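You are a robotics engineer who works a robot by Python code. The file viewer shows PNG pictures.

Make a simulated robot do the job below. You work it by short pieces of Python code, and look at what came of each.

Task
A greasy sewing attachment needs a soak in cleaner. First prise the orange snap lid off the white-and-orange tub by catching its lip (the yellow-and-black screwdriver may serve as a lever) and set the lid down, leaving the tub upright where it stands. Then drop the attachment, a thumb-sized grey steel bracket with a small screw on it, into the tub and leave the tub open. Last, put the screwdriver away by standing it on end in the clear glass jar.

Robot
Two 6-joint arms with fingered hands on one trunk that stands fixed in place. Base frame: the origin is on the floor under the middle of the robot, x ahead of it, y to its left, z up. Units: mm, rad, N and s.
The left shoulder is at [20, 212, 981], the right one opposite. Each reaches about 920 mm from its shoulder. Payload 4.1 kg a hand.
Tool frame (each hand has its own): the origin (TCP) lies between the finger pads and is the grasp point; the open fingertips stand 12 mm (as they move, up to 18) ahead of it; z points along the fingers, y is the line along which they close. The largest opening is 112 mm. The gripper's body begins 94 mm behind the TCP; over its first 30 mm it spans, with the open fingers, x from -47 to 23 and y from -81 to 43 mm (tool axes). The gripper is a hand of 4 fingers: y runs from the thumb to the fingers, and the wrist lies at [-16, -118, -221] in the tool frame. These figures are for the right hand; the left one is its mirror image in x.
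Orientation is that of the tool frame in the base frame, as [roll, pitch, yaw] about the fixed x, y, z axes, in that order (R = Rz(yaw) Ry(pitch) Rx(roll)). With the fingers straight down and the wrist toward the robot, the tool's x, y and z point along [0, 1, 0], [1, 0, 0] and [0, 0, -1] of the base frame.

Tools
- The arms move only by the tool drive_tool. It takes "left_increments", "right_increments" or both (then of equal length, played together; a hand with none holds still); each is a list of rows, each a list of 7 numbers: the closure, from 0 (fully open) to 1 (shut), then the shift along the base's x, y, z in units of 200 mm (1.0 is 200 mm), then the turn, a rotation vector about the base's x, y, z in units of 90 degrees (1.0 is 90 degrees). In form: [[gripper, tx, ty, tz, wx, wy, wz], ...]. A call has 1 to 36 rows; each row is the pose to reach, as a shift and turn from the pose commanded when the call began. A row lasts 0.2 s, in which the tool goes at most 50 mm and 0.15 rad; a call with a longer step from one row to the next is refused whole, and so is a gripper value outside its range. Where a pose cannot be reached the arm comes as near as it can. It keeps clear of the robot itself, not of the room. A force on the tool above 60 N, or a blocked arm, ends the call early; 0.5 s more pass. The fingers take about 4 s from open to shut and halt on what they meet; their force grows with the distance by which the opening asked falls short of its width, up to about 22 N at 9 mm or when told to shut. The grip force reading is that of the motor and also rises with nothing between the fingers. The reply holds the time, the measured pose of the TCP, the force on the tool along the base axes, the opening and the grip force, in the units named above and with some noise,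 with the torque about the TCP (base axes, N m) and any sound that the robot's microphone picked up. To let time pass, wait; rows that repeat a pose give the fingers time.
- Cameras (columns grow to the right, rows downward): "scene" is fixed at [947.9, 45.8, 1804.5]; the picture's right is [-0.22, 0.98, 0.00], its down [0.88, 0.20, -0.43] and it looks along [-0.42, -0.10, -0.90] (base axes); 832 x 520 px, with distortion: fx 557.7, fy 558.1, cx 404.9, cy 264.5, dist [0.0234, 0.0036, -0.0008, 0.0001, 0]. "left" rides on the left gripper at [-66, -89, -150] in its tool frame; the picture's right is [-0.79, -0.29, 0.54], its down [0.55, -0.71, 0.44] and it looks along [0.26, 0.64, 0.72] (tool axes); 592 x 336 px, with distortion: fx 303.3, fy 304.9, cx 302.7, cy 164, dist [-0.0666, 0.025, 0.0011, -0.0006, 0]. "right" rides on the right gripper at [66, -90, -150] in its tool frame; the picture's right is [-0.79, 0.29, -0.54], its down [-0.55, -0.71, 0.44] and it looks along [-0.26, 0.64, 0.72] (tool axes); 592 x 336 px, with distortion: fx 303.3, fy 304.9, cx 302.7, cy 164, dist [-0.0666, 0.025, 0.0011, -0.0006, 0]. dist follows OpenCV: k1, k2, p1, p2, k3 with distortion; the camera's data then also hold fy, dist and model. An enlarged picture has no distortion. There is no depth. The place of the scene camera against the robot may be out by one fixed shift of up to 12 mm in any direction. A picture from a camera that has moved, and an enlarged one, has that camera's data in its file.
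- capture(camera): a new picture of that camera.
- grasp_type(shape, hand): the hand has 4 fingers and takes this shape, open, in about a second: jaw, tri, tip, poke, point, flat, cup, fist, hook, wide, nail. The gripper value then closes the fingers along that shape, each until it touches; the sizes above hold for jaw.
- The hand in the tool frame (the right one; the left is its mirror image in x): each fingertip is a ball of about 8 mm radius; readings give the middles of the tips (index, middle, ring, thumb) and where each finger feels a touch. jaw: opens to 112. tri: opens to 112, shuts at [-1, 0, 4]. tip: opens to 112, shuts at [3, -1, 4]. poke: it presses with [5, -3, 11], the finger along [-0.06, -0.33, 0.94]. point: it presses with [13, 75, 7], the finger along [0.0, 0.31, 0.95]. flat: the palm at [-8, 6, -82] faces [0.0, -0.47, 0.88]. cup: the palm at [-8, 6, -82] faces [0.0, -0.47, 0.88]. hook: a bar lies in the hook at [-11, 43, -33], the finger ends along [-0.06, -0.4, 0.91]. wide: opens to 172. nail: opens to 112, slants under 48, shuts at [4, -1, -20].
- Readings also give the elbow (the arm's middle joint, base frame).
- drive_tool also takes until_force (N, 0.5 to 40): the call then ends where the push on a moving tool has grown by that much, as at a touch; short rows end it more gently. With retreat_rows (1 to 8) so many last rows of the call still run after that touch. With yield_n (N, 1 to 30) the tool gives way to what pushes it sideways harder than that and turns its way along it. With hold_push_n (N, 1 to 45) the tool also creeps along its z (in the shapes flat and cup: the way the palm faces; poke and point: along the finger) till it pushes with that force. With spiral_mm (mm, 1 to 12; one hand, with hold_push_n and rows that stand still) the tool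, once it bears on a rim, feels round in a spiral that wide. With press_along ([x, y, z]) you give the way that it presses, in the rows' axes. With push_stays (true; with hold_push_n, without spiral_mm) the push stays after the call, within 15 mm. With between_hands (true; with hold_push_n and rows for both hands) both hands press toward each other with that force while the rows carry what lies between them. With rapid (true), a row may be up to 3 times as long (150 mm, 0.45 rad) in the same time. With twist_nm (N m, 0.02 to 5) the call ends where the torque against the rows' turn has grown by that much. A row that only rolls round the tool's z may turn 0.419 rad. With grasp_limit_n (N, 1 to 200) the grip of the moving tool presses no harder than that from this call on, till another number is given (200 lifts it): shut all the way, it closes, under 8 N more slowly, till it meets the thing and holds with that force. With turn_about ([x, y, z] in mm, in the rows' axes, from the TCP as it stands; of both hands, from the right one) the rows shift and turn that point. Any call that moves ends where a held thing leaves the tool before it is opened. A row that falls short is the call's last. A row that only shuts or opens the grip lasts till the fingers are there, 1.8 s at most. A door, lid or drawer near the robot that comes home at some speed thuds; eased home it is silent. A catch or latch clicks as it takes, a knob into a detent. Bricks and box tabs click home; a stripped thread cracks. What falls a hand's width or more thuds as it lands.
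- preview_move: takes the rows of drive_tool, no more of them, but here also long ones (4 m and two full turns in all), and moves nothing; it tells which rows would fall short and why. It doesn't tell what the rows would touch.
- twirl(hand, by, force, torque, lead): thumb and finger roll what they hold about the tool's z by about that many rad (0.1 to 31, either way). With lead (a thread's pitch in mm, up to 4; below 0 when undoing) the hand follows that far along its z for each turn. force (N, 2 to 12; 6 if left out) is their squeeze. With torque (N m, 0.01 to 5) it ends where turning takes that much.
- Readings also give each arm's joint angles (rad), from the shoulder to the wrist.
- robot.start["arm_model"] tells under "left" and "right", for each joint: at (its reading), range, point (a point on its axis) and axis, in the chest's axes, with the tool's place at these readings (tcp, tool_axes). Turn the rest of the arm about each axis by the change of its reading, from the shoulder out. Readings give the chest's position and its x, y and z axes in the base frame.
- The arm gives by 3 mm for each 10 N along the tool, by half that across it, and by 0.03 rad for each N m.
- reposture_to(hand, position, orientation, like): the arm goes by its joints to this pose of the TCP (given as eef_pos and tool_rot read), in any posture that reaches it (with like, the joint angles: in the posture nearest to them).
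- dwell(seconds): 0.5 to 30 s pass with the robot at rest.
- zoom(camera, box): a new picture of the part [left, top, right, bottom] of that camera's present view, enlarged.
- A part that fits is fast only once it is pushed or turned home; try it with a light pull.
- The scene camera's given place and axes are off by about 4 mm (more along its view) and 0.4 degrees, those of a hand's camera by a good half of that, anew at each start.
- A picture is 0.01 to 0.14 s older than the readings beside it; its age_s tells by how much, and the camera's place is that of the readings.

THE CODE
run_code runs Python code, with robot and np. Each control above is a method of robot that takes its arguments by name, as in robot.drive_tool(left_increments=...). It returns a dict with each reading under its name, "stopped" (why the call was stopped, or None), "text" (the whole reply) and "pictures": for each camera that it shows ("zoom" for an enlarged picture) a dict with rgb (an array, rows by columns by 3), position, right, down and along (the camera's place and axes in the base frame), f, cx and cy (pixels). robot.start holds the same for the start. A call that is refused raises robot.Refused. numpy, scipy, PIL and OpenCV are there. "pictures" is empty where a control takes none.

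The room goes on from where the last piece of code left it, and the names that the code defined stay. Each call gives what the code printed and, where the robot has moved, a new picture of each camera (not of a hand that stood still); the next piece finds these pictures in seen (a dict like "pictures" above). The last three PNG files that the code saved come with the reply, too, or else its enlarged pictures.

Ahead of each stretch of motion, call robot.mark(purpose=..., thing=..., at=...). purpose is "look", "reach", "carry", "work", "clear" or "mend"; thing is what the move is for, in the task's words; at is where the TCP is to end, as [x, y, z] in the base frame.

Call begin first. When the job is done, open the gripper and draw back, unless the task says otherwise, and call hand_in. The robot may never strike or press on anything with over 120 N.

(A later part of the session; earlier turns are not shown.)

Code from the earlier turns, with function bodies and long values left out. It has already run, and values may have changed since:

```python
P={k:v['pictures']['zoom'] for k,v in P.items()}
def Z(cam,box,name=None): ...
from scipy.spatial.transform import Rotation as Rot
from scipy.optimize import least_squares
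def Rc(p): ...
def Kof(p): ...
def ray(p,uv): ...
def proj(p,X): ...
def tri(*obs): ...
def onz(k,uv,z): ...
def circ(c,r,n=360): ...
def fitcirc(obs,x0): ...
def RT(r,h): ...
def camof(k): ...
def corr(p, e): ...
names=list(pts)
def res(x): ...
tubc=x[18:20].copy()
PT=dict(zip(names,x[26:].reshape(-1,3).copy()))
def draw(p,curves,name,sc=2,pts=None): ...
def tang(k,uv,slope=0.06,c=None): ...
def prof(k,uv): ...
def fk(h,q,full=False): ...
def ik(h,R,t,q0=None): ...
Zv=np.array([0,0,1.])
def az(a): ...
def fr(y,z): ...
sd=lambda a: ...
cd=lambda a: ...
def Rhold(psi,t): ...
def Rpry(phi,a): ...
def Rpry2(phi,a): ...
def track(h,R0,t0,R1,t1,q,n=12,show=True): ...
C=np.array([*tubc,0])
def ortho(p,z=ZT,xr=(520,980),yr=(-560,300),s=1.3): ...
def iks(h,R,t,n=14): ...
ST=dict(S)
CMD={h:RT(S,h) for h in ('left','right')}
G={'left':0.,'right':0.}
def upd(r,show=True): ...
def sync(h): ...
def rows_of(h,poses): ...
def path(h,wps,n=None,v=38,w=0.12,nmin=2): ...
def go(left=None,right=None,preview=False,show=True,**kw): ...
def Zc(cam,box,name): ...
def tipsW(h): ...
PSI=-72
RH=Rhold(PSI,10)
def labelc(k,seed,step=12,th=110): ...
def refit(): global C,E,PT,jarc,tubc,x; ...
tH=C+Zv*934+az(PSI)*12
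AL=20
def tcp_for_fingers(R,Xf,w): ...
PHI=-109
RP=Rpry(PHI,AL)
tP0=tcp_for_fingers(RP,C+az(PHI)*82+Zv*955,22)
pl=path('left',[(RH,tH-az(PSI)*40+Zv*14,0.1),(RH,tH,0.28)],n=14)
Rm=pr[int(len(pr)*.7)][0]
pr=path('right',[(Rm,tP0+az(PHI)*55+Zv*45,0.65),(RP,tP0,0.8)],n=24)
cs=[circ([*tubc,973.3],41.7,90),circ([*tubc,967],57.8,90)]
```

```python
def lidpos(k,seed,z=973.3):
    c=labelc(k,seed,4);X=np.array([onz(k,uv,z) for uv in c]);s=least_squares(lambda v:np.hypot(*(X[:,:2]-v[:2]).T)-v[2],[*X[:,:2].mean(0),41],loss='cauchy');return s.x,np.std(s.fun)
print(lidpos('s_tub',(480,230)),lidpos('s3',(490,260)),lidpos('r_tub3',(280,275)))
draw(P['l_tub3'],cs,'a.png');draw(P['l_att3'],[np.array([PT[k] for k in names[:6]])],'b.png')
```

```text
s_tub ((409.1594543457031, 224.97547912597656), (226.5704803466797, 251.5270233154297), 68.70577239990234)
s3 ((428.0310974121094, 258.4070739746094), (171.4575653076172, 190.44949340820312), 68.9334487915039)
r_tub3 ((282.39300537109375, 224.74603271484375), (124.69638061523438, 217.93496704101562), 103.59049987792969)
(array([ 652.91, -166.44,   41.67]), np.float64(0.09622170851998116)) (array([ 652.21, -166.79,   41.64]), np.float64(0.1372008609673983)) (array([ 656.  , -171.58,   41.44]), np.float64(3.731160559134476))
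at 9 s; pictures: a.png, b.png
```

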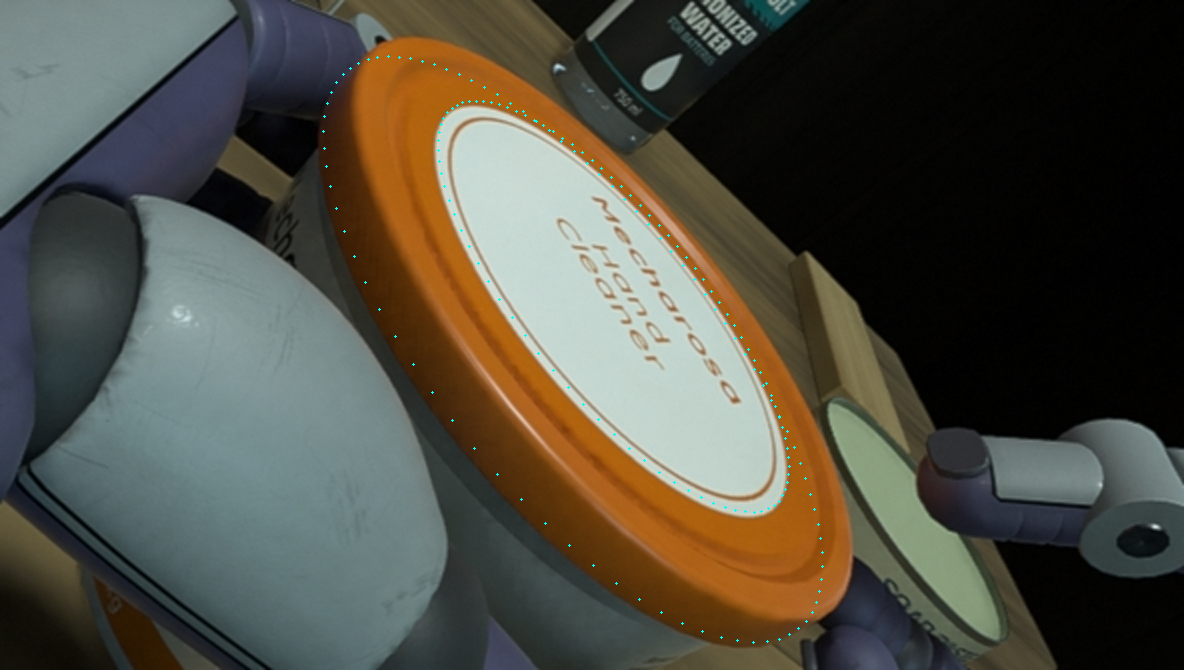

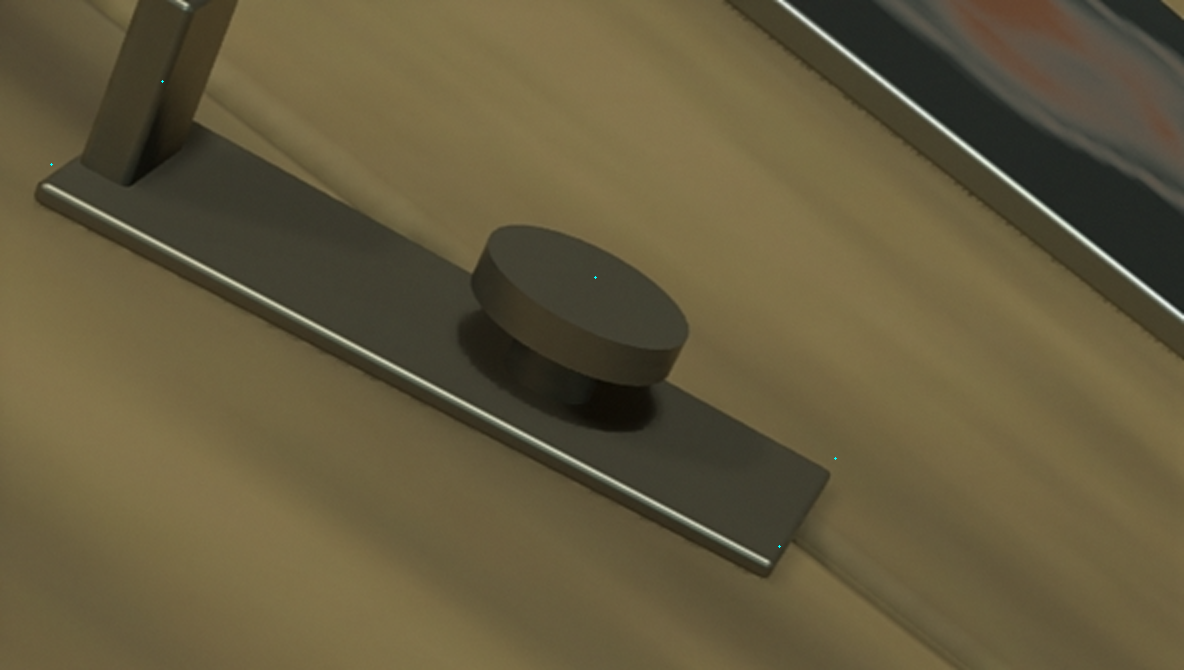

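```python
def brief(r=None):
    r=r or ST
    print('t',r['clock'],'stopped:',r['stopped'])
    for h in ('left','right'):
        print(' ',h,r[h+'_eef_pos'],'F',r[h+'_ft_force'],'T',r[h+'_torque'],'w',r[h+'_width'],'grip',r[h+'_finger_force'])
    for l in r['text'].split('\n'):
        if not any(l.startswith(a) for a in ('clock','chest')) and not any(k in l for k in ('_eef_pos','_tool_rot','_ft_force:','_torque:','_width','_finger_force','_shape','_elbow','_joint angles','joints allow')): print('  ',l)
robot.mark(purpose='reach',thing='white-and-orange tub',at=[float(a) for a in tH])
go(left=[(RH,tH,1.0)],show=False);brief()
print(np.hypot(*(tipsW('left')-C)[:,:2].T))
tP1=tcp_for_fingers(RP,C+az(PHI)*59+Zv*953,22)
robot.mark(purpose='reach',thing='lip of the orange snap lid',at=[float(a) for a in tP1])
go(right=[(RP,tP0+(tP1-tP0)*u,0.8) for u in (.2,.4,.55,.66,.75,.82,.88,.94,1)],until_force=2.5,show=False);brief()
print(tipsW('right'),np.hypot(*(tipsW('right')-C)[:,:2].T))
Zc('left',[330,200,520,336],'l_f4');Zc('right',[200,160,350,300],'r_f4');
```

```text
t 11.0 stopped: None
  left [656.7, -177.3, 933.2] F [1.4, 2.3, 0.9] T [-0.07, -0.05, 0.06] w 101.2 grip 22.3
  right [629.5, -241.7, 973.2] F [0.5, 0.3, 0.2] T [-0.01, 0.0, -0.01] w 24.1 grip 0.2
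   left_mean force: [1.26, 1.78, 0.13]
   left_fingertips: [[-12.1, 65.9, 2.2], [10.6, 53.9, 4.4], [33.5, 54.0, 1.4], [0.0, -62.0, 2.2]]
   left_touch: [[-12.7, 50.0, -26.9], [10.9, 50.3, -0.4], [32.3, 48.8, 1.3], [-3.8, -48.6, -29.3]]
   right_mean force: [0.03, -0.15, 0.02]
   right_fingertips: [[7.8, 19.3, 3.6], [-10.7, 18.6, 3.7], [-29.8, 19.2, -0.4], [0.3, -19.9, 2.7]]
[67.95 55.9  54.69 63.33]
t 13.1 stopped: stopped in row 8 (right hand): the force on the tool changed by as much as was asked; the commanded pose now lies on the row's line, as far along as the tool got
  left [656.7, -177.6, 933.3] F [0.6, 0.5, 1.4] T [-0.02, 0.03, -0.12] w 101.5 grip 22.2
  right [635.1, -226.8, 972.0] F [-0.5, -1.6, 0.6] T [-0.03, 0.01, 0.02] w 23.8 grip 0.0
   left_fingertips: [[-11.8, 63.8, 3.1], [10.6, 53.9, 4.4], [32.7, 53.8, -0.4], [0.0, -62.0, 2.2]]
   left_touch: [[-13.5, 49.3, -27.1], [10.9, 49.2, 0.2], [32.5, 47.5, 1.8], [-2.9, -48.6, -30.0]]
   right_fingertips: [[7.8, 19.3, 3.6], [-10.7, 18.6, 3.7], [-29.8, 19.2, -0.4], [0.3, -19.9, 2.7]]
   right_touch: [-, [-5.8, 20.5, 13.2], -, -]
   stopped in row 8 (right hand): the force on the tool changed by as much as was asked; the commanded pose now lies on the row's line, as far along as the tool got
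[[ 641.51 -232.39  952.66]
 [ 624.12 -226.06  953.21]
 [ 604.73 -223.69  953.97]
 [ 638.35 -218.05  989.79]] [67.02 66.3  74.9  53.72]
at 13 s; pictures: scene, right, left, 036_zoom.png, 037_zoom.png
```

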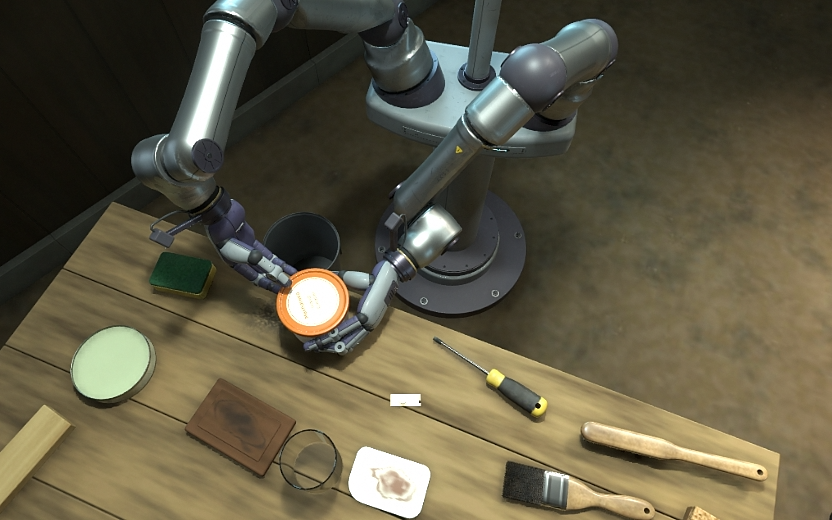

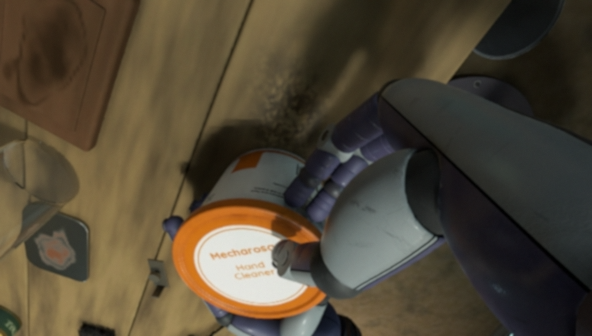

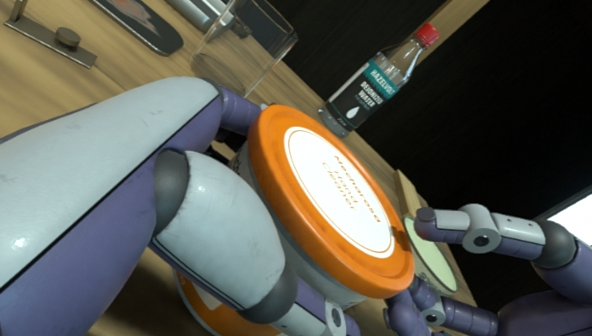

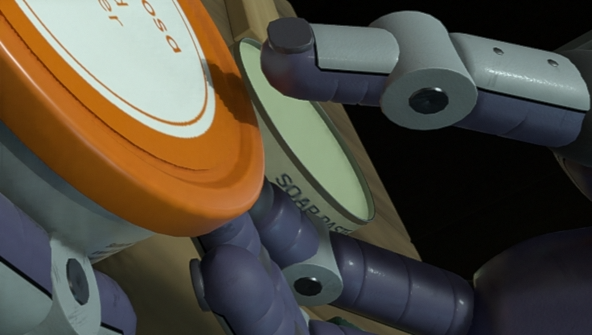

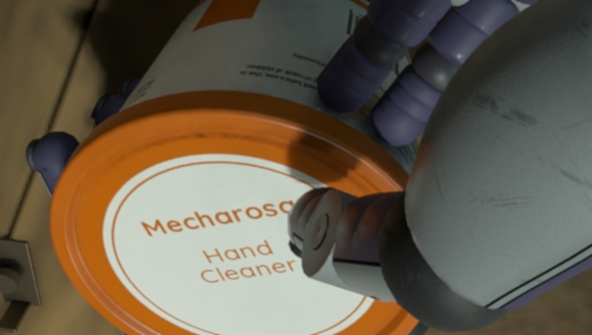

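```python
def circ3(c,n,r,m=90):
    n=np.array(n,float);n/=np.linalg.norm(n);a=np.cross(n,[0,1,0]);a/=np.linalg.norm(a);b=np.cross(n,a);t=np.linspace(0,2*np.pi,m,endpoint=False)
    return np.array(c)+r*(np.outer(np.cos(t),a)+np.outer(np.sin(t),b))
def lidpose(obs,c0,r=41.67):
    rays=[ray(P[k],uv) for k,uvs in obs for uv in uvs];O=np.array([a for a,b in rays]);D=np.array([b for a,b in rays])
    def f(v):
        n=np.array([v[3],v[4],1]);X=O+D*(((v[:3]-O)@n)/(D@n))[:,None];return np.linalg.norm(X-v[:3],axis=1)-r
    s=least_squares(f,[*c0,0,0],loss='cauchy',f_scale=.5,x_scale=[1,1,1,.02,.02]);return s.x[:3],np.degrees(np.arctan(s.x[3:])),np.median(abs(s.fun))
Zc('scene',[220,230,400,375],'s4');Zc('left',[230,90,430,300],'l_tub4');Zc('right',[150,150,350,336],'r_tub4')
cS=labelc('s4',(490,260),4);cL=labelc('l_tub4',(330,220),4);cR=labelc('r_tub4',(280,255),4)
print(lidpos('s4',(490,260)))
print(lidpose([('s4',cS),('l_tub4',cL)],[652,-168,973]));print(lidpose([('l_tub4',cL)],[652,-168,973]));print(lidpose([('r_tub4',cR)],[652,-168,973]))
```

```text
s4 ((424.7000427246094, 255.03863525390625), (171.12965393066406, 190.2686309814453), 68.45186614990234)
l_tub4 ((309.5379333496094, 160.69393920898438), (91.35962677001953, 250.7560577392578), 141.53538513183594)
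r_tub4 ((292.2548828125, 205.30296325683594), (133.7381134033203, 201.92994689941406), 114.11797332763672)
s4 ((424.7000427246094, 255.03863525390625), (171.12965393066406, 190.2686309814453), 68.45186614990234)
(array([ 650.98, -168.71,   41.64]), np.float64(0.1322219263974808))
(array([ 650.76, -168.77,  972.36]), array([ 0.43, -0.55]), np.float64(0.2757634861116429))
(array([ 653.22, -169.32,  971.5 ]), array([ 0.3 , -0.12]), np.float64(0.15108904026258685))
(array([ 654.08, -172.13,  970.27]), array([0.01, 0.11]), np.float64(0.19288055198056853))
at 13 s; pictures: 039_zoom.png, 040_zoom.png, 041_zoom.png
```

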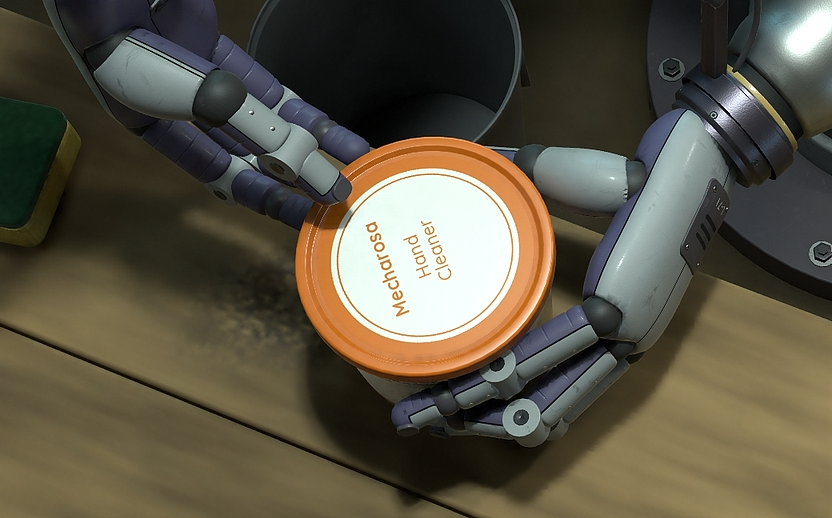

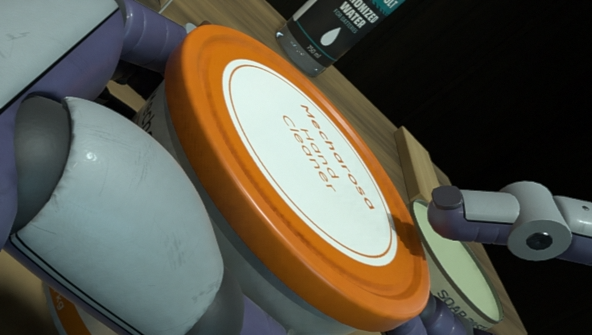

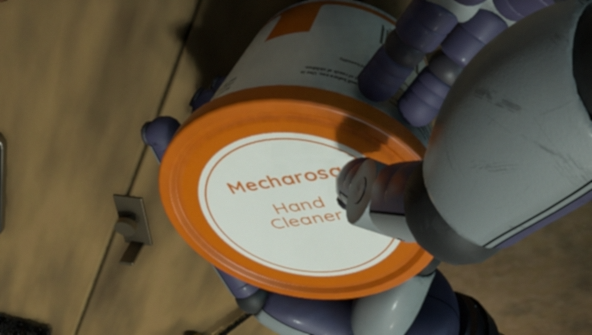

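```python
C=np.array([652,-170.5,0])
t0=CMD['right'][1].copy();CMD['right']=(RP,t0)
robot.mark(purpose='work',thing='orange snap lid',at=[float(a) for a in t0+Zv*9])
go(right=[(RP,t0+Zv*dz,g) for dz,g in zip([.3,.8,1.5,3,4.5,6,7.5,9],[.83,.86,.88,.88,.88,.88,.88,.88])],until_force=24,show=False);brief()
print(tipsW('right'),np.hypot(*(tipsW('right')-C)[:,:2].T))
Zc('left',[330,200,520,336],'l_f5');Zc('left',[230,90,430,300],'l_tub5');Zc('right',[150,150,350,336],'r_tub5')
print(lidpose([('l_tub5',labelc('l_tub5',(335,215),4))],[652,-168,973]))
```

```text
t 15.6 stopped: None
  left [657.6, -176.8, 933.6] F [0.8, 3.1, 0.2] T [-0.08, 0.01, -0.03] w 100.7 grip 21.9
  right [634.0, -228.7, 979.9] F [-1.8, -5.3, -2.1] T [-0.08, 0.07, 0.04] w 11.5 grip 1.5
   left_fingertips: [[-11.9, 66.8, 1.9], [11.2, 53.8, 4.7], [32.7, 53.3, 1.2], [0.9, -62.1, 2.0]]
   left_touch: [[-13.2, 49.1, -25.7], [10.8, 49.1, 0.3], [33.1, 47.9, 2.4], [-1.6, -50.1, -30.8]]
   right_fingertips: [[7.8, 12.9, 3.7], [-11.0, 14.7, 4.0], [-28.8, 8.2, 0.1], [0.8, -13.0, 2.5]]
   right_touch: [[7.6, 13.2, 11.8], [-6.6, 14.7, 13.0], -, -]
   heard: pop
[[ 641.11 -232.18  966.55]
 [ 623.22 -226.42  964.68]
 [ 605.89 -221.97  972.06]
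 [ 636.93 -222.47  991.24]] [62.64 62.89 69.1  54.11]
l_tub5 ((316.5592346191406, 150.91900634765625), (99.04237365722656, 253.80795288085938), 136.9095916748047)
(array([ 653.13, -166.93,  976.54]), array([0.48, 4.96]), np.float64(0.13505201424617752))
at 16 s; pictures: scene, right, 043_zoom.png, 044_zoom.png, 045_zoom.png
```

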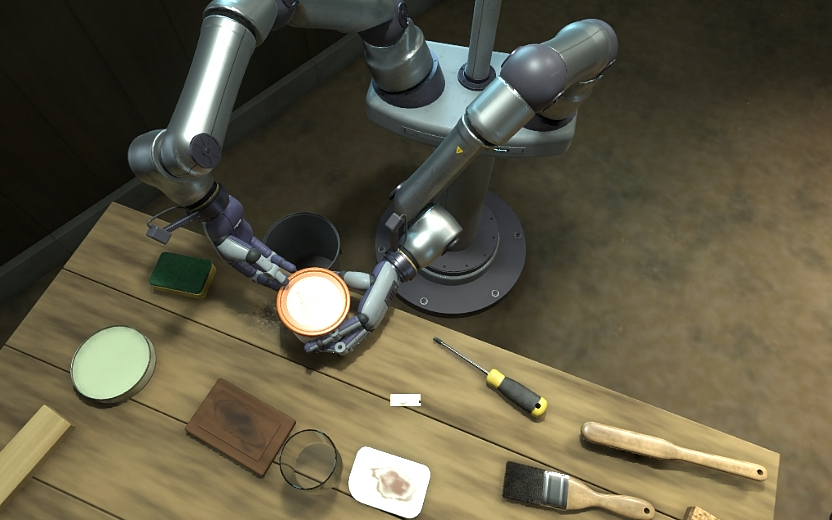

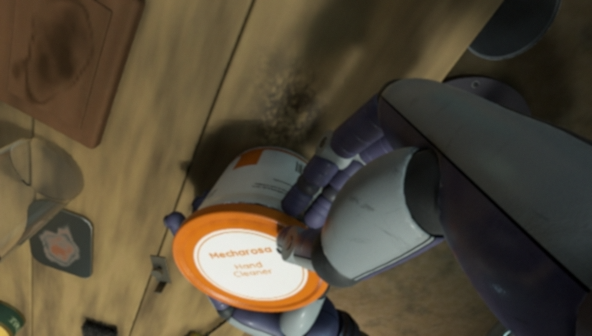

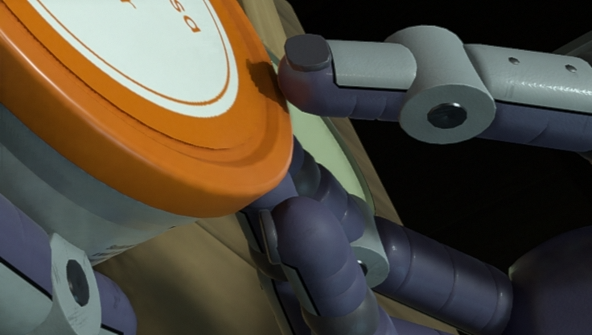

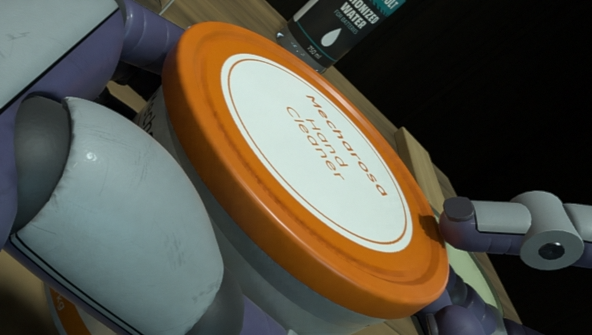

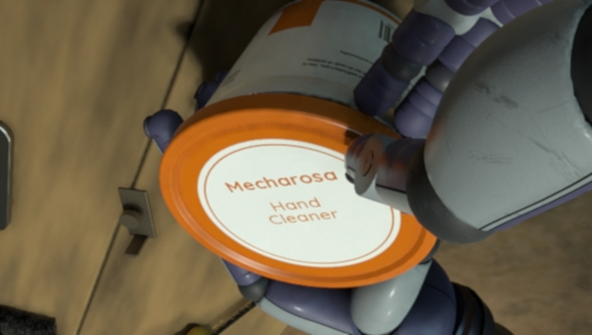

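```python
t1=CMD['right'][1].copy()
YL=-15;RL=fr(az(YL),-Zv)
def slerp(Ra,Rb,u): return Rot.from_rotvec(Rot.from_matrix(Rb@Ra.T).as_rotvec()*u).as_matrix()@Ra
tL0=C+Zv*1015+RL@np.array([0,0,0.])
pa=[(RP,t1+az(PHI)*a-Zv*b,.88) for a,b in ((2.5,1),(4.5,4),(8,7))]
sv=CMD['right'],G['right'];CMD['right']=pa[-1][:2]
pb=path('right',[(slerp(RP,RL,.05),t1+az(PHI)*24-Zv*1,.82),(slerp(RP,RL,.35),t1+az(PHI)*22+Zv*42,.58),(RL,tL0,0)])
CMD['right']=sv[0];pr=pa+pb;print(len(pr))
for R,t,g in pr:
    w=112*(1-g);f=np.array([t+R@[a,s*(8+w/2),4] for a,s in ((9,1),(-11,1),(-31,1),(0,-1))]);print(t,round(g,2),np.hypot(*(f-C)[:,:2].T).round(),f[:,2].round())
go(right=pr,preview=True);
```

```text
24
[ 634.29 -229.16  980.  ] 0.88 [64. 63. 69. 52.] [965. 965. 965. 992.]
[ 633.63 -231.05  977.  ] 0.88 [66. 65. 71. 54.] [962. 962. 962. 989.]
[ 632.5  -234.36  974.  ] 0.88 [69. 69. 74. 58.] [959. 959. 959. 986.]
[ 631.59 -237.    974.83] 0.87 [72. 72. 77. 61.] [959. 959. 959. 988.]
[ 628.74 -245.28  977.33] 0.85 [81. 81. 87. 68.] [961. 960. 960. 991.]
[ 627.29 -249.49  981.86] 0.81 [87. 88. 93. 72.] [964. 962. 961. 997.]
[ 627.32 -249.39  989.98] 0.77 [88. 90. 96. 70.] [ 971.  968.  966. 1007.]
[ 627.41 -249.12 1001.2 ] 0.72 [ 89.  92. 100.  68.] [ 980.  977.  974. 1019.]
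[ 627.55 -248.71 1011.93] 0.67 [ 90.  95. 103.  67.] [ 990.  986.  983. 1031.]
[ 627.73 -248.2  1019.94] 0.63 [ 91.  97. 106.  65.] [ 997.  993.  989. 1040.]
[ 627.94 -247.59 1023.  ] 0.58 [ 92.  99. 109.  64.] [1000.  995.  990. 1043.]
[ 628.4  -246.17 1022.99] 0.53 [ 92. 101. 112.  63.] [1000.  995.  990. 1043.]
[ 629.3  -243.34 1022.95] 0.47 [ 91. 100. 112.  62.] [1000.  995.  990. 1042.]
[ 630.6  -239.19 1022.83] 0.42 [ 89.  98. 111.  60.] [1001.  996.  990. 1041.]
[ 632.28 -233.8  1022.6 ] 0.37 [ 85.  95. 108.  58.] [1002.  997.  992. 1039.]
[ 634.32 -227.28 1022.22] 0.31 [ 80.  91. 104.  57.] [1003.  998.  993. 1036.]
[ 636.68 -219.7  1021.66] 0.26 [75. 85. 99. 57.] [1004. 1000.  996. 1033.]
[ 639.34 -211.18 1020.88] 0.21 [69. 79. 93. 57.] [1006. 1002.  998. 1030.]
[ 642.26 -201.79 1019.83] 0.15 [64. 73. 86. 58.] [1007. 1005. 1002. 1026.]
[ 645.42 -191.64 1018.5 ] 0.1 [61. 68. 79. 60.] [1009. 1007. 1005. 1021.]
[ 648.22 -182.65 1017.13] 0.06 [61. 65. 75. 62.] [1010. 1009. 1008. 1017.]
[ 650.29 -175.98 1016.  ] 0.03 [63. 65. 72. 63.] [1011. 1010. 1009. 1014.]
[ 651.57 -171.88 1015.26] 0.01 [64. 65. 71. 64.] [1011. 1011. 1011. 1012.]
[ 652.  -170.5 1015. ] 0.0 [65. 65. 71. 64.] [1011. 1011. 1011. 1011.]
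every row is in reach
right fingertips at the last pose, as now bent (base frame): [[666.0, -166.0, 1012.0], [662.0, -183.0, 1012.0], [652.0, -199.0, 1016.0], [640.0, -165.0, 1013.0]]
at 16 s; pictures: scene
```

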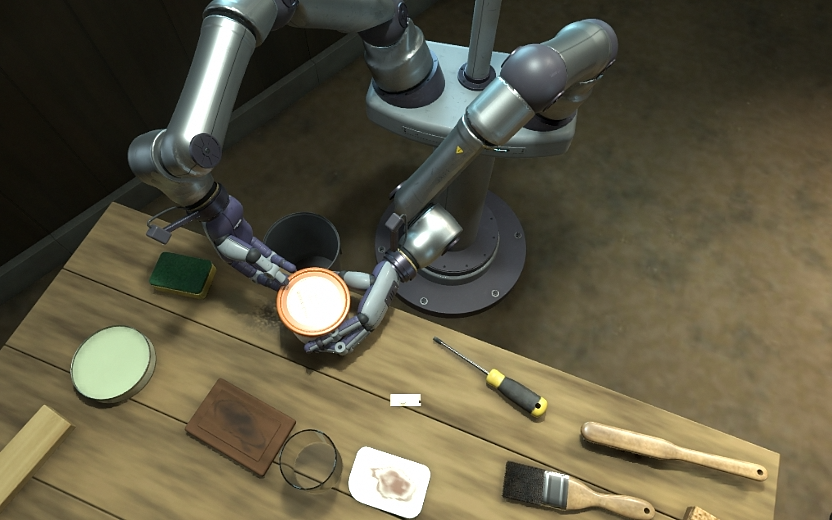

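```python
pa=[(RP,t1+az(PHI)*a-Zv*b,.88) for a,b in ((3,1.5),(7,4))]
sv=CMD['right'];CMD['right']=pa[-1][:2]
tL0=C+Zv*1005
pb=path('right',[(slerp(RP,RL,.05),t1+az(PHI)*21+Zv*2,.82),(slerp(RP,RL,.35),t1+az(PHI)*17+Zv*42,.58),(RL,tL0,0)])
CMD['right']=sv
robot.mark(purpose='reach',thing='orange snap lid',at=[652.,-170.,973.])
go(right=pa+pb,show=False);brief()
upd(robot.grasp_type(shape='wide',hand='right'),False);G['right']=0
Zc('left',[230,90,430,300],'l_tub6')
print(lidpose([('l_tub6',labelc('l_tub6',(335,215),4))],[652,-168,973]))
```

```text
t 16.2 stopped: stopped in row 2 (right hand): the held thing left the tool; the commanded pose is now the measured one
  left [657.6, -176.8, 933.6] F [0.9, 2.6, -0.1] T [-0.1, 0.0, -0.01] w 100.7 grip 21.9
  right [633.3, -228.2, 980.0] F [-0.3, 0.2, 0.3] T [0.0, 0.01, 0.0] w 14.2 grip 0.0
   left_fingertips: [[-11.9, 66.8, 1.9], [11.2, 53.8, 4.7], [32.7, 53.3, 1.2], [0.9, -62.1, 2.0]]
   left_touch: [[-12.6, 49.0, -26.3], [10.7, 49.3, 0.4], [33.8, 48.6, 1.2], [-1.5, -49.2, -29.6]]
   right_fingertips: [[6.1, 15.0, 3.1], [-12.0, 15.0, 4.0], [-29.8, 15.4, 0.5], [0.2, -15.4, 2.8]]
   stopped in row 2 (right hand): the held thing left the tool; the commanded pose is now the measured one
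l_tub6 ((313.0290222167969, 158.33364868164062), (88.78255462646484, 251.26271057128906), 141.23162841796875)
(array([ 652.81, -168.77,  973.37]), array([ 0.3, -0.1]), np.float64(0.1270248676150807))
at 17 s; pictures: scene, right, 051_zoom.png
```

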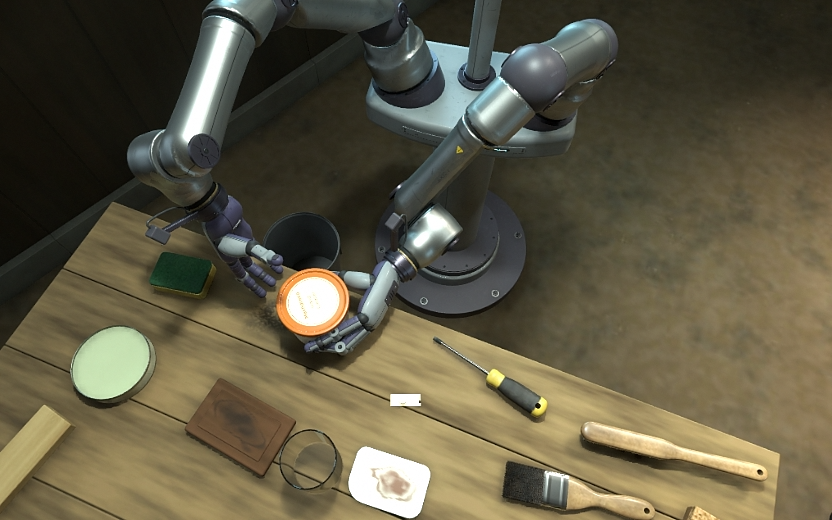

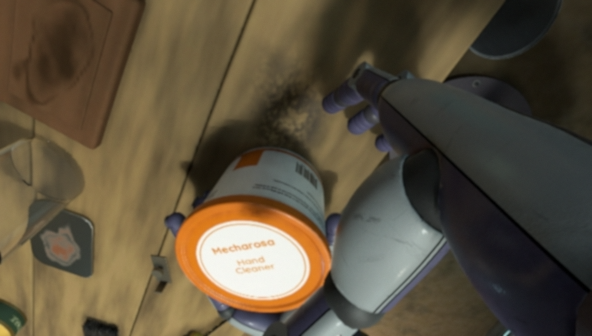

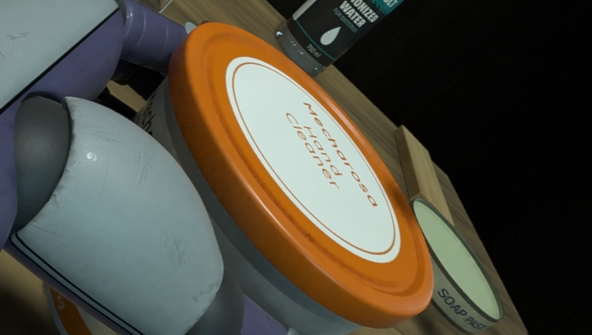

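```python
brief();print(tipsW('right'))
sync('right');R1,t1=CMD['right']
tL0=C+Zv*1000
pr=path('right',[(slerp(R1,RL,.33),t1+az(PHI)*8+Zv*38,.1),(slerp(R1,RL,.8),C+az(PHI)*22+Zv*1018,.17),(RL,tL0,.18)])
for R,t,g in pr:
    w=172*(1-g);zz=np.interp(w,[125,172],[0,-18.5]);f=np.array([t+R@[a,s*(8+w/2),zz] for a,s in ((13,1),(-11,1),(-35,1),(0,-1))]);print(t,round(g,2),np.hypot(*(f-C)[:,:2].T).round(),f[:,2].round(),np.degrees(np.arctan2(*(f-C)[:,1::-1].T)).round())
```

```text
t 17.1 stopped: None
  left [657.2, -177.0, 933.5] F [-0.8, -0.3, -0.1] T [0.02, 0.0, 0.07] w 101.4 grip 22.5
  right [633.1, -228.6, 980.0] F [0.7, -0.7, 0.9] T [0.01, -0.02, 0.0] w 163.6 grip 0.1
   left_fingertips: [[-12.5, 64.6, 2.6], [11.2, 53.8, 4.7], [32.7, 53.3, 1.2], [0.1, -61.8, 2.0]]
   left_touch: [[-13.6, 49.0, -26.9], [10.7, 49.7, 0.2], [32.9, 49.3, 1.1], [-1.8, -49.5, -30.2]]
   right_fingertips: [[14.9, 91.7, -17.7], [-11.2, 90.4, -16.7], [-37.4, 89.9, -19.4], [-1.2, -91.3, -15.1]]
[[ 631.82 -278.87  899.9 ]
 [ 607.6  -269.03  900.68]
 [ 582.06 -262.7   901.97]
 [ 637.17 -212.06 1070.97]]
[ 632.94 -229.08  981.15] 0.0 [112. 112. 116.  46.] [ 900.  899.  899. 1075.] [-101. -113. -125. -109.]
[ 632.49 -230.39  984.64] 0.01 [115. 114. 119.  46.] [ 905.  904.  903. 1078.] [-100. -112. -123. -112.]
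[ 631.86 -232.19  990.45] 0.02 [118. 118. 122.  45.] [ 914.  912.  911. 1082.] [ -97. -109. -120. -118.]
[ 631.23 -234.02  998.31] 0.03 [122. 122. 127.  44.] [ 926.  923.  921. 1087.] [ -94. -106. -116. -125.]
[ 630.78 -235.35 1006.72] 0.05 [124. 125. 131.  45.] [ 940.  936.  932. 1091.] [ -91. -102. -112. -135.]
[ 630.56 -235.97 1013.29] 0.07 [126. 128. 134.  47.] [ 952.  948.  943. 1092.] [ -88.  -98. -108. -144.]
[ 630.5  -236.15 1017.23] 0.09 [126. 129. 136.  50.] [ 962.  957.  951. 1091.] [ -85.  -95. -105. -151.]
[ 630.55 -235.99 1018.  ] 0.1 [126. 130. 138.  54.] [ 969.  963.  957. 1086.] [ -81.  -92. -101. -157.]
[ 631.24 -233.8  1018.  ] 0.11 [124. 129. 137.  57.] [ 975.  968.  962. 1080.] [ -78.  -88.  -98. -163.]
[ 632.59 -229.5  1018.  ] 0.12 [119. 125. 135.  60.] [ 981.  974.  968. 1075.] [ -74.  -84.  -94. -169.]
[ 634.44 -223.63 1018.  ] 0.13 [113. 120. 130.  63.] [ 986.  980.  973. 1069.] [ -69.  -80.  -90. -175.]
[ 636.64 -216.69 1018.  ] 0.14 [106. 113. 124.  66.] [ 992.  986.  980. 1063.] [-64. -75. -85. 179.]
[ 639.02 -209.22 1018.  ] 0.15 [ 99. 106. 117.  69.] [ 998.  992.  986. 1057.] [-57. -70. -80. 174.]
[ 641.43 -201.72 1018.  ] 0.16 [ 92.  99. 110.  72.] [1003.  998.  992. 1050.] [-50. -63. -75. 171.]
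[ 643.71 -194.71 1018.  ] 0.17 [ 87.  92. 103.  74.] [1008. 1003.  999. 1044.] [-42. -56. -69. 168.]
[ 645.76 -188.56 1017.47] 0.17 [83. 88. 98. 76.] [1012. 1009. 1005. 1038.] [-33. -49. -62. 167.]
[ 647.84 -182.45 1013.27] 0.17 [80. 84. 93. 78.] [1012. 1010. 1007. 1029.] [-24. -41. -55. 166.]
[ 649.64 -177.26 1007.78] 0.18 [79. 81. 90. 79.] [1010. 1009. 1007. 1019.] [-16. -33. -48. 165.]
[ 650.94 -173.51 1003.42] 0.18 [79. 80. 87. 79.] [1008. 1007. 1007. 1012.] [-10. -28. -43. 165.]
[ 651.74 -171.25 1000.84] 0.18 [79. 79. 86. 79.] [1007. 1007. 1006. 1008.] [ -7. -24. -40. 165.]
[ 652.  -170.5 1000. ] 0.18 [80. 79. 86. 79.] [1006. 1006. 1006. 1006.] [ -6. -23. -39. 165.]
at 17 s; pictures: none, as the robot has not moved
```

```python
tL=np.array([653,-171,973.3])+RL@np.array([2,0,0.])
pr=path('right',[(slerp(R1,RL,.33),t1+az(PHI)*6+Zv*30,.1),(slerp(R1,RL,.8),C+az(PHI)*18+Zv*1008,.17),(slerp(R1,RL,.97),tL+Zv*16,.19),(RL,tL,.22)],n=23)
robot.mark(purpose='reach',thing='orange snap lid',at=[float(a) for a in tL])
go(right=pr,show=False);brief();print(tipsW('right'),np.hypot(*(tipsW('right')-C)[:,:2].T))
Zc('left',[200,60,480,336],'l_tub7');Zc('scene',[220,230,400,375],'s7');
```

```text
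t 22.4 stopped: None
  left [657.4, -176.5, 933.6] F [-1.7, 1.3, 0.1] T [-0.04, -0.06, -0.04] w 102.7 grip 22.1
  right [657.2, -169.0, 972.4] F [-0.5, 0.5, 0.2] T [-0.01, 0.0, 0.01] w 135.4 grip 0.2
   left_fingertips: [[-12.2, 66.8, 2.0], [11.2, 53.8, 4.7], [32.7, 53.3, 1.2], [0.1, -61.8, 2.0]]
   left_touch: [[-13.5, 49.8, -25.9], [11.1, 49.6, 2.1], [33.1, 49.1, 1.9], [-2.1, -49.4, -28.5]]
   right_fingertips: [[12.7, 70.9, -2.3], [-10.8, 75.3, -2.7], [-35.2, 75.3, -6.3], [-0.3, -72.7, -3.2]]
[[ 728.96 -175.22  974.72]
 [ 727.08 -199.05  975.17]
 [ 720.72 -222.6   978.82]
 [ 586.94 -150.33  975.56]] [77.1  80.33 86.24 68.12]
at 22 s; pictures: scene, right, 054_zoom.png, 055_zoom.png
```

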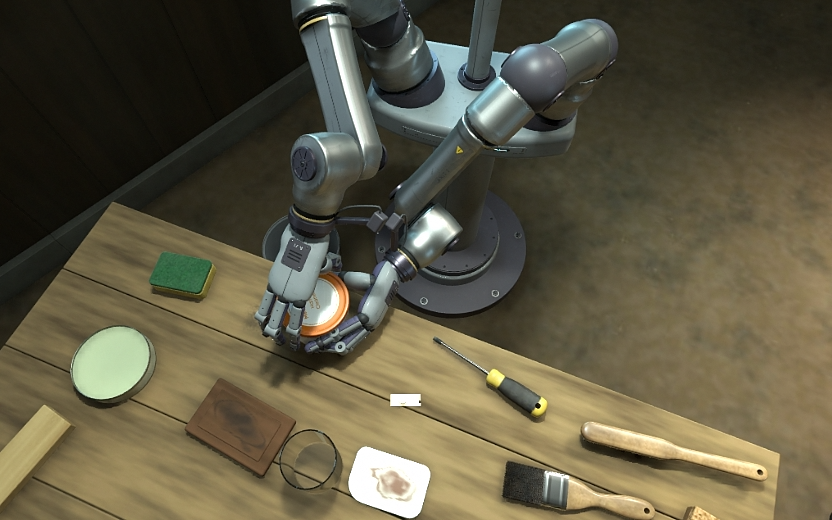

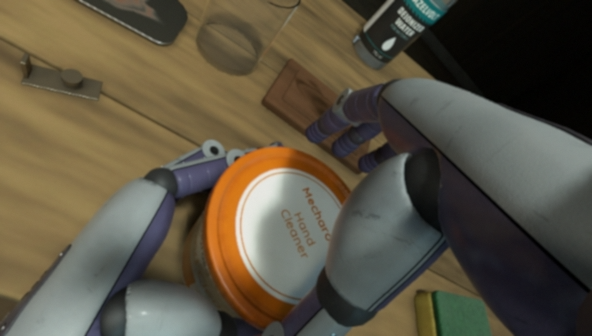

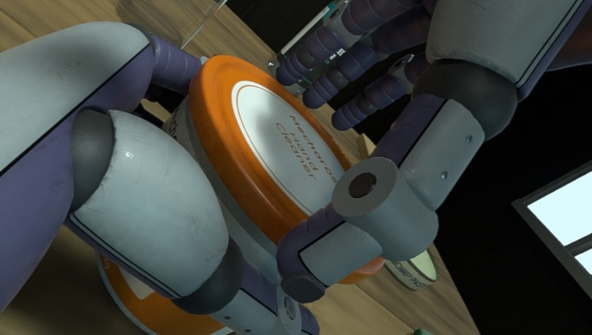

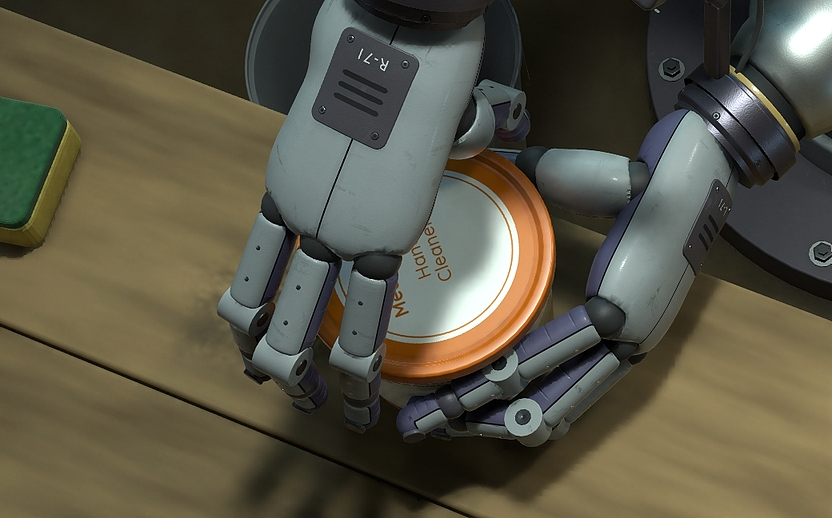

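```python
Zc('right',[180,130,380,336],'r_tub7');Zc('right',[5,40,115,110],'r_att7');Zc('right',[180,0,320,90],'r_jar7')
cs=[circ([653,-171,972.5],41.7,90),circ([653,-171,966.2],57.8,90)]
draw(P['r_tub7'],cs+[tipsW('right')],'a.png');draw(P['r_att7'],[np.array([PT[k] for k in names[:6]])],'b.png');draw(P['l_tub7'],[tipsW('right')],'c.png')
print(ST['right_tool_rot'],Rot.from_matrix(RL).as_euler('xyz').round(3).tolist())
```

```text
[3.141, 0.002, 1.307] [3.142, 0.0, 1.309]
at 22 s; pictures: a.png, b.png, c.png
```

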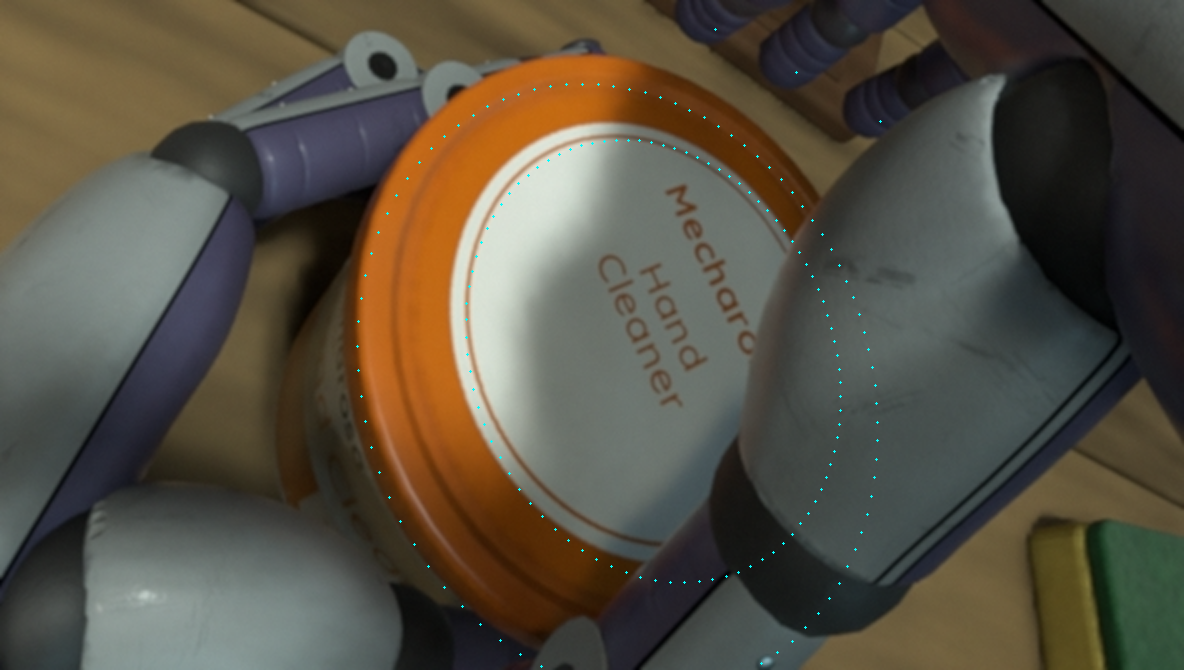

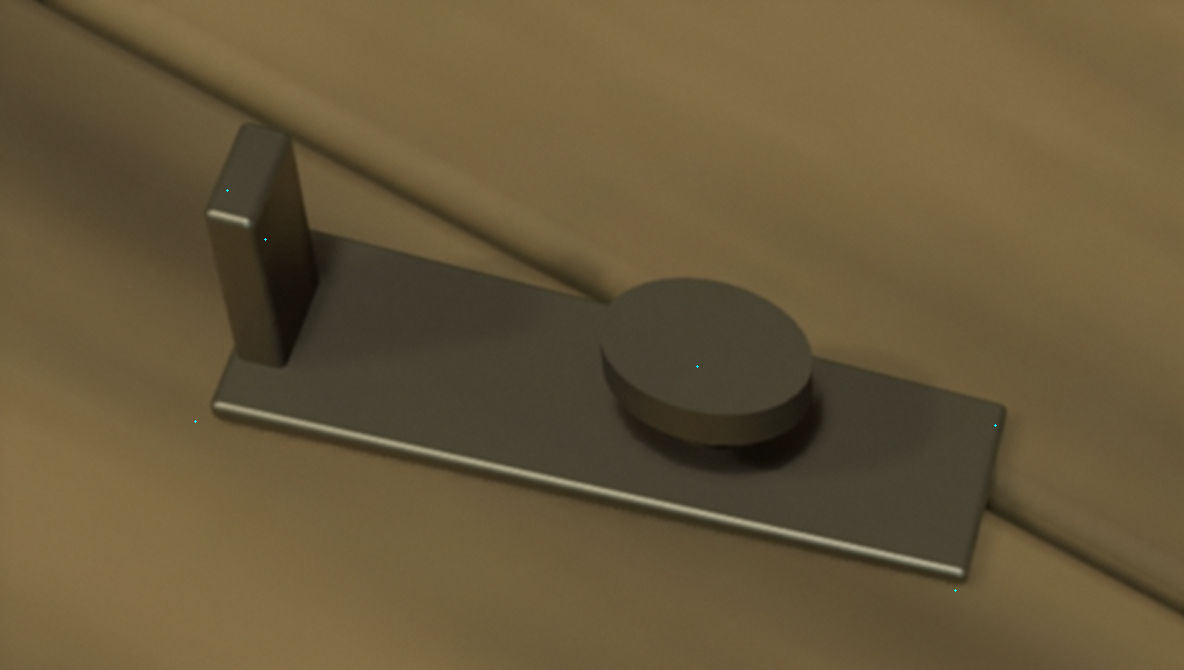

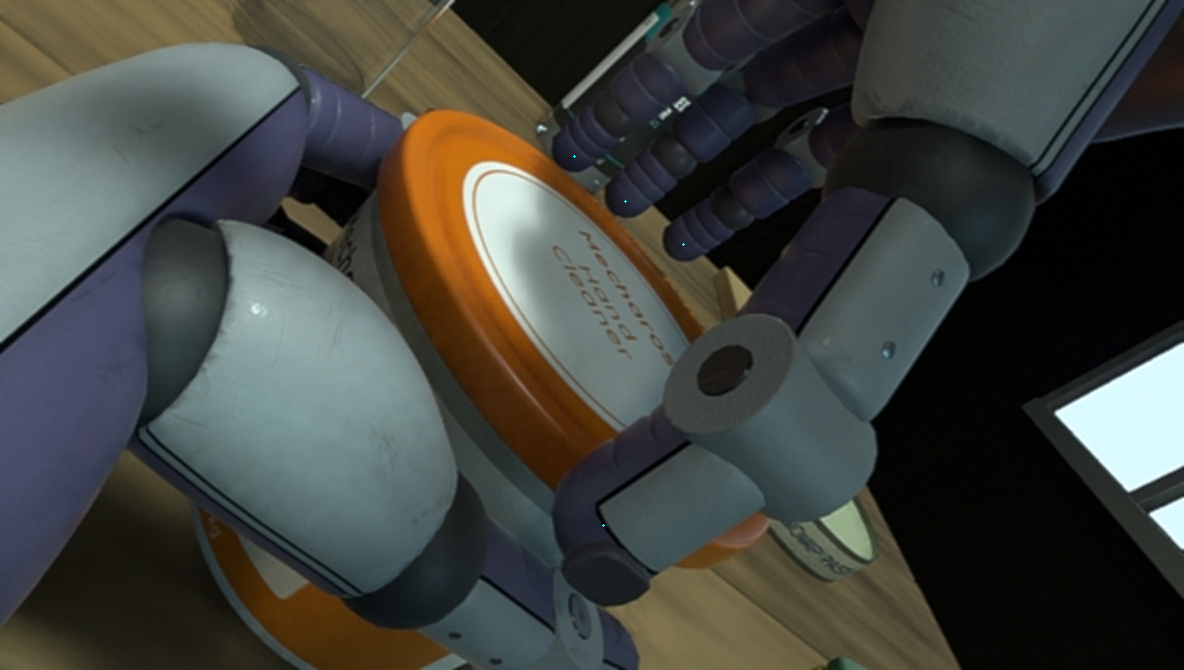

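```python
sync('right');CMD['right']=(RL,CMD['right'][1]);t2=CMD['right'][1]-Zv*2-az(YL)*2.5
go(right=[(RL,t2,.26),(RL,t2,1.0)],grasp_limit_n=6,show=False);brief()
if 108<ST['right_width']<120 and not ST['stopped']:
    robot.mark(purpose='carry',thing='orange snap lid',at=[692.,-300.,893.])
    go(right=[(RL,t2+Zv*d,1.0) for d in (3,7,12,17,22)],until_force=8,show=False);brief()
Zc('left',[200,60,480,336],'l_tub8');Zc('right',[180,130,380,336],'r_tub8');
```

```text
t 24.3 stopped: None
  left [657.4, -176.5, 933.5] F [-1.2, 0.9, 0.0] T [-0.04, -0.05, 0.11] w 103.2 grip 21.8
  right [654.0, -167.5, 971.8] F [1.1, 1.3, 1.8] T [0.03, 0.05, 0.04] w 109.8 grip 6.0
   left_fingertips: [[-11.7, 66.1, 1.9], [11.5, 54.5, 6.3], [32.7, 53.3, 1.2], [0.1, -61.8, 2.0]]
   left_touch: [[-12.7, 49.7, -24.9], [10.9, 49.0, 1.5], [32.7, 48.7, 1.8], [-1.5, -48.9, -28.4]]
   right_fingertips: [[12.3, 64.5, 4.0], [-11.1, 63.6, 4.4], [-33.8, 59.2, 0.0], [-1.4, -65.4, 1.2]]
   right_touch: [[10.4, 55.6, -2.6], [-10.6, 57.2, 4.0], -, [-0.1, -57.8, -1.4]]
t 25.8 stopped: None
  left [657.4, -176.5, 933.6] F [-1.2, 1.5, 0.4] T [-0.02, -0.01, -0.07] w 103.3 grip 22.1
  right [653.0, -166.6, 992.7] F [-0.4, -0.9, -0.3] T [-0.01, 0.0, 0.02] w 110.9 grip 5.8
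   left_fingertips: [[-11.7, 66.2, 3.3], [11.5, 54.5, 6.3], [32.7, 53.3, 1.2], [0.1, -61.8, 2.0]]
   left_touch: [[-12.8, 50.8, -25.9], [11.5, 50.4, 0.7], [33.9, 49.7, 1.7], [-2.6, -49.5, -29.6]]
   right_fingertips: [[12.2, 63.0, 4.4], [-11.1, 63.6, 4.4], [-33.1, 57.0, 0.2], [-0.1, -66.4, 1.5]]
   right_touch: [[9.4, 56.6, -0.4], [-9.6, 57.6, 3.2], [-30.2, 50.8, -0.4], [-0.9, -58.4, -1.2]]
at 26 s; pictures: scene, right, 062_zoom.png, 063_zoom.png
```

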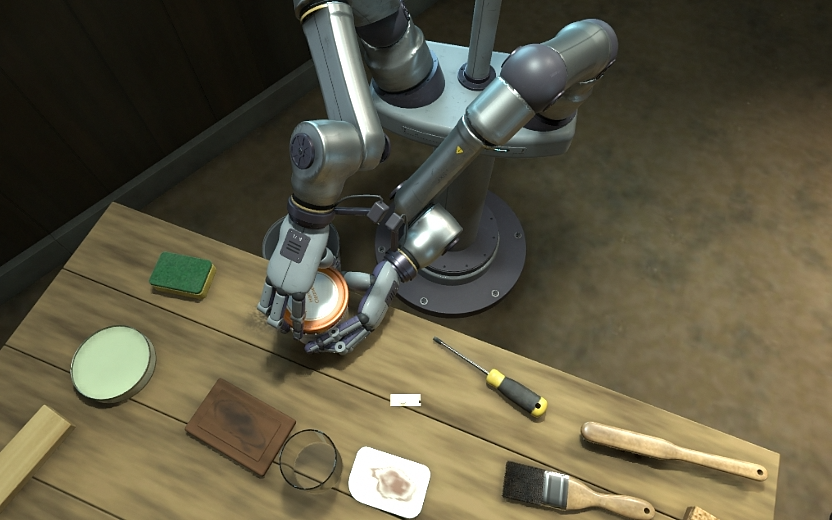

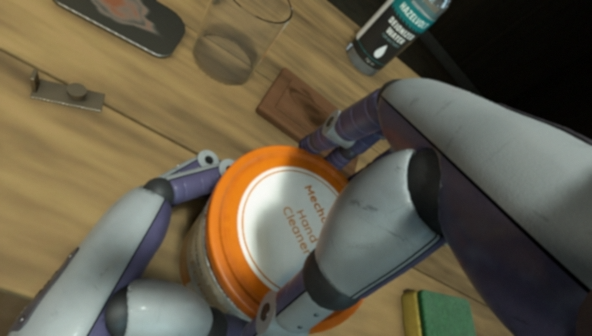

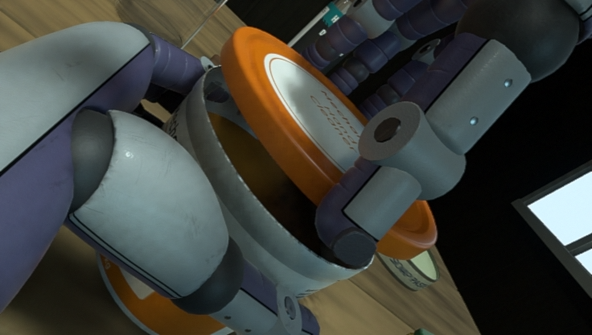

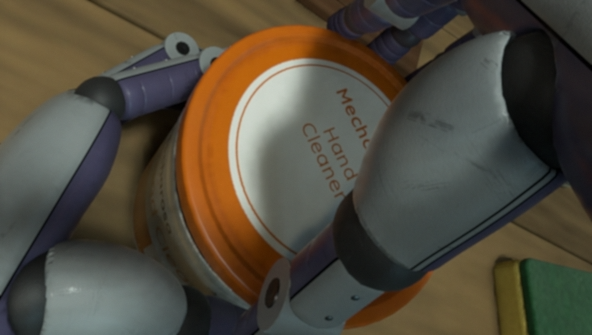

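```python
sync('right');CMD['right']=(RL,CMD['right'][1])
tD=np.array([690,-304,892.])
robot.mark(purpose='carry',thing='orange snap lid',at=[690.,-304.,894.])
pr=path('right',[(RL,np.array([672,-240,1002.]),1),(RL,np.array([688,-298,985.]),1),(RL,tD+Zv*45,1),(RL,tD+Zv*13,1)],v=26)
go(right=pr,show=False);brief()
if not ST['stopped']:
    go(right=[(RL,tD+Zv*d,1) for d in (9,6,4,2.5,1,-.5,-2)],until_force=2,show=False);brief();print(tipsW('right'))
Zc('scene',[170,230,400,400],'s9');Zc('left',[230,90,430,300],'l_tub9');
```

```text
t 28.5 stopped: None
  left [657.5, -176.3, 933.6] F [-0.8, 1.5, -0.2] T [-0.13, -0.03, 0.06] w 102.8 grip 21.8
  right [687.7, -303.2, 904.8] F [0.1, 0.5, 0.3] T [0.01, 0.0, -0.01] w 110.9 grip 5.9
   left_fingertips: [[-12.0, 66.8, 2.3], [11.5, 54.5, 6.3], [32.8, 54.7, 2.8], [0.7, -61.9, 2.5]]
   left_touch: [[-13.0, 50.0, -24.4], [11.1, 50.6, 0.7], [32.5, 49.2, 2.4], [-2.1, -49.5, -29.0]]
   right_fingertips: [[12.2, 63.0, 4.4], [-11.1, 63.6, 4.4], [-33.1, 57.0, 0.2], [-0.1, -66.4, 1.5]]
   right_touch: [[10.0, 56.0, -0.9], [-10.5, 57.0, 2.7], [-29.6, 51.2, 0.0], [-1.7, -57.7, -0.5]]
t 30.4 stopped: None
  left [657.6, -176.3, 933.6] F [-0.7, 1.2, 0.5] T [-0.12, -0.07, 0.06] w 103.3 grip 22.1
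  right [689.2, -304.3, 891.5] F [0.1, 0.7, 1.1] T [0.04, -0.02, 0.03] w 110.9 grip 6.0
   left_fingertips: [[-12.0, 66.8, 2.3], [11.5, 54.5, 6.3], [32.8, 54.7, 2.8], [0.3, -61.5, 2.3]]
   left_touch: [[-12.6, 50.3, -25.0], [12.0, 49.4, 1.3], [33.3, 48.9, 1.9], [-1.9, -49.0, -29.5]]
   right_fingertips: [[12.2, 63.0, 4.4], [-11.1, 63.6, 4.4], [-33.1, 57.0, 0.2], [-0.1, -66.4, 1.5]]
   right_touch: [[10.0, 55.7, -0.6], [-9.9, 58.7, 4.6], [-30.9, 51.0, -0.4], [-0.1, -58.8, -0.7]]
[[ 753.2  -308.96  887.11]
 [ 747.71 -331.61  887.16]
 [ 735.6  -351.12  891.4 ]
 [ 625.07 -287.09  889.96]]
at 30 s; pictures: scene, right, 067_zoom.png, 068_zoom.png
```

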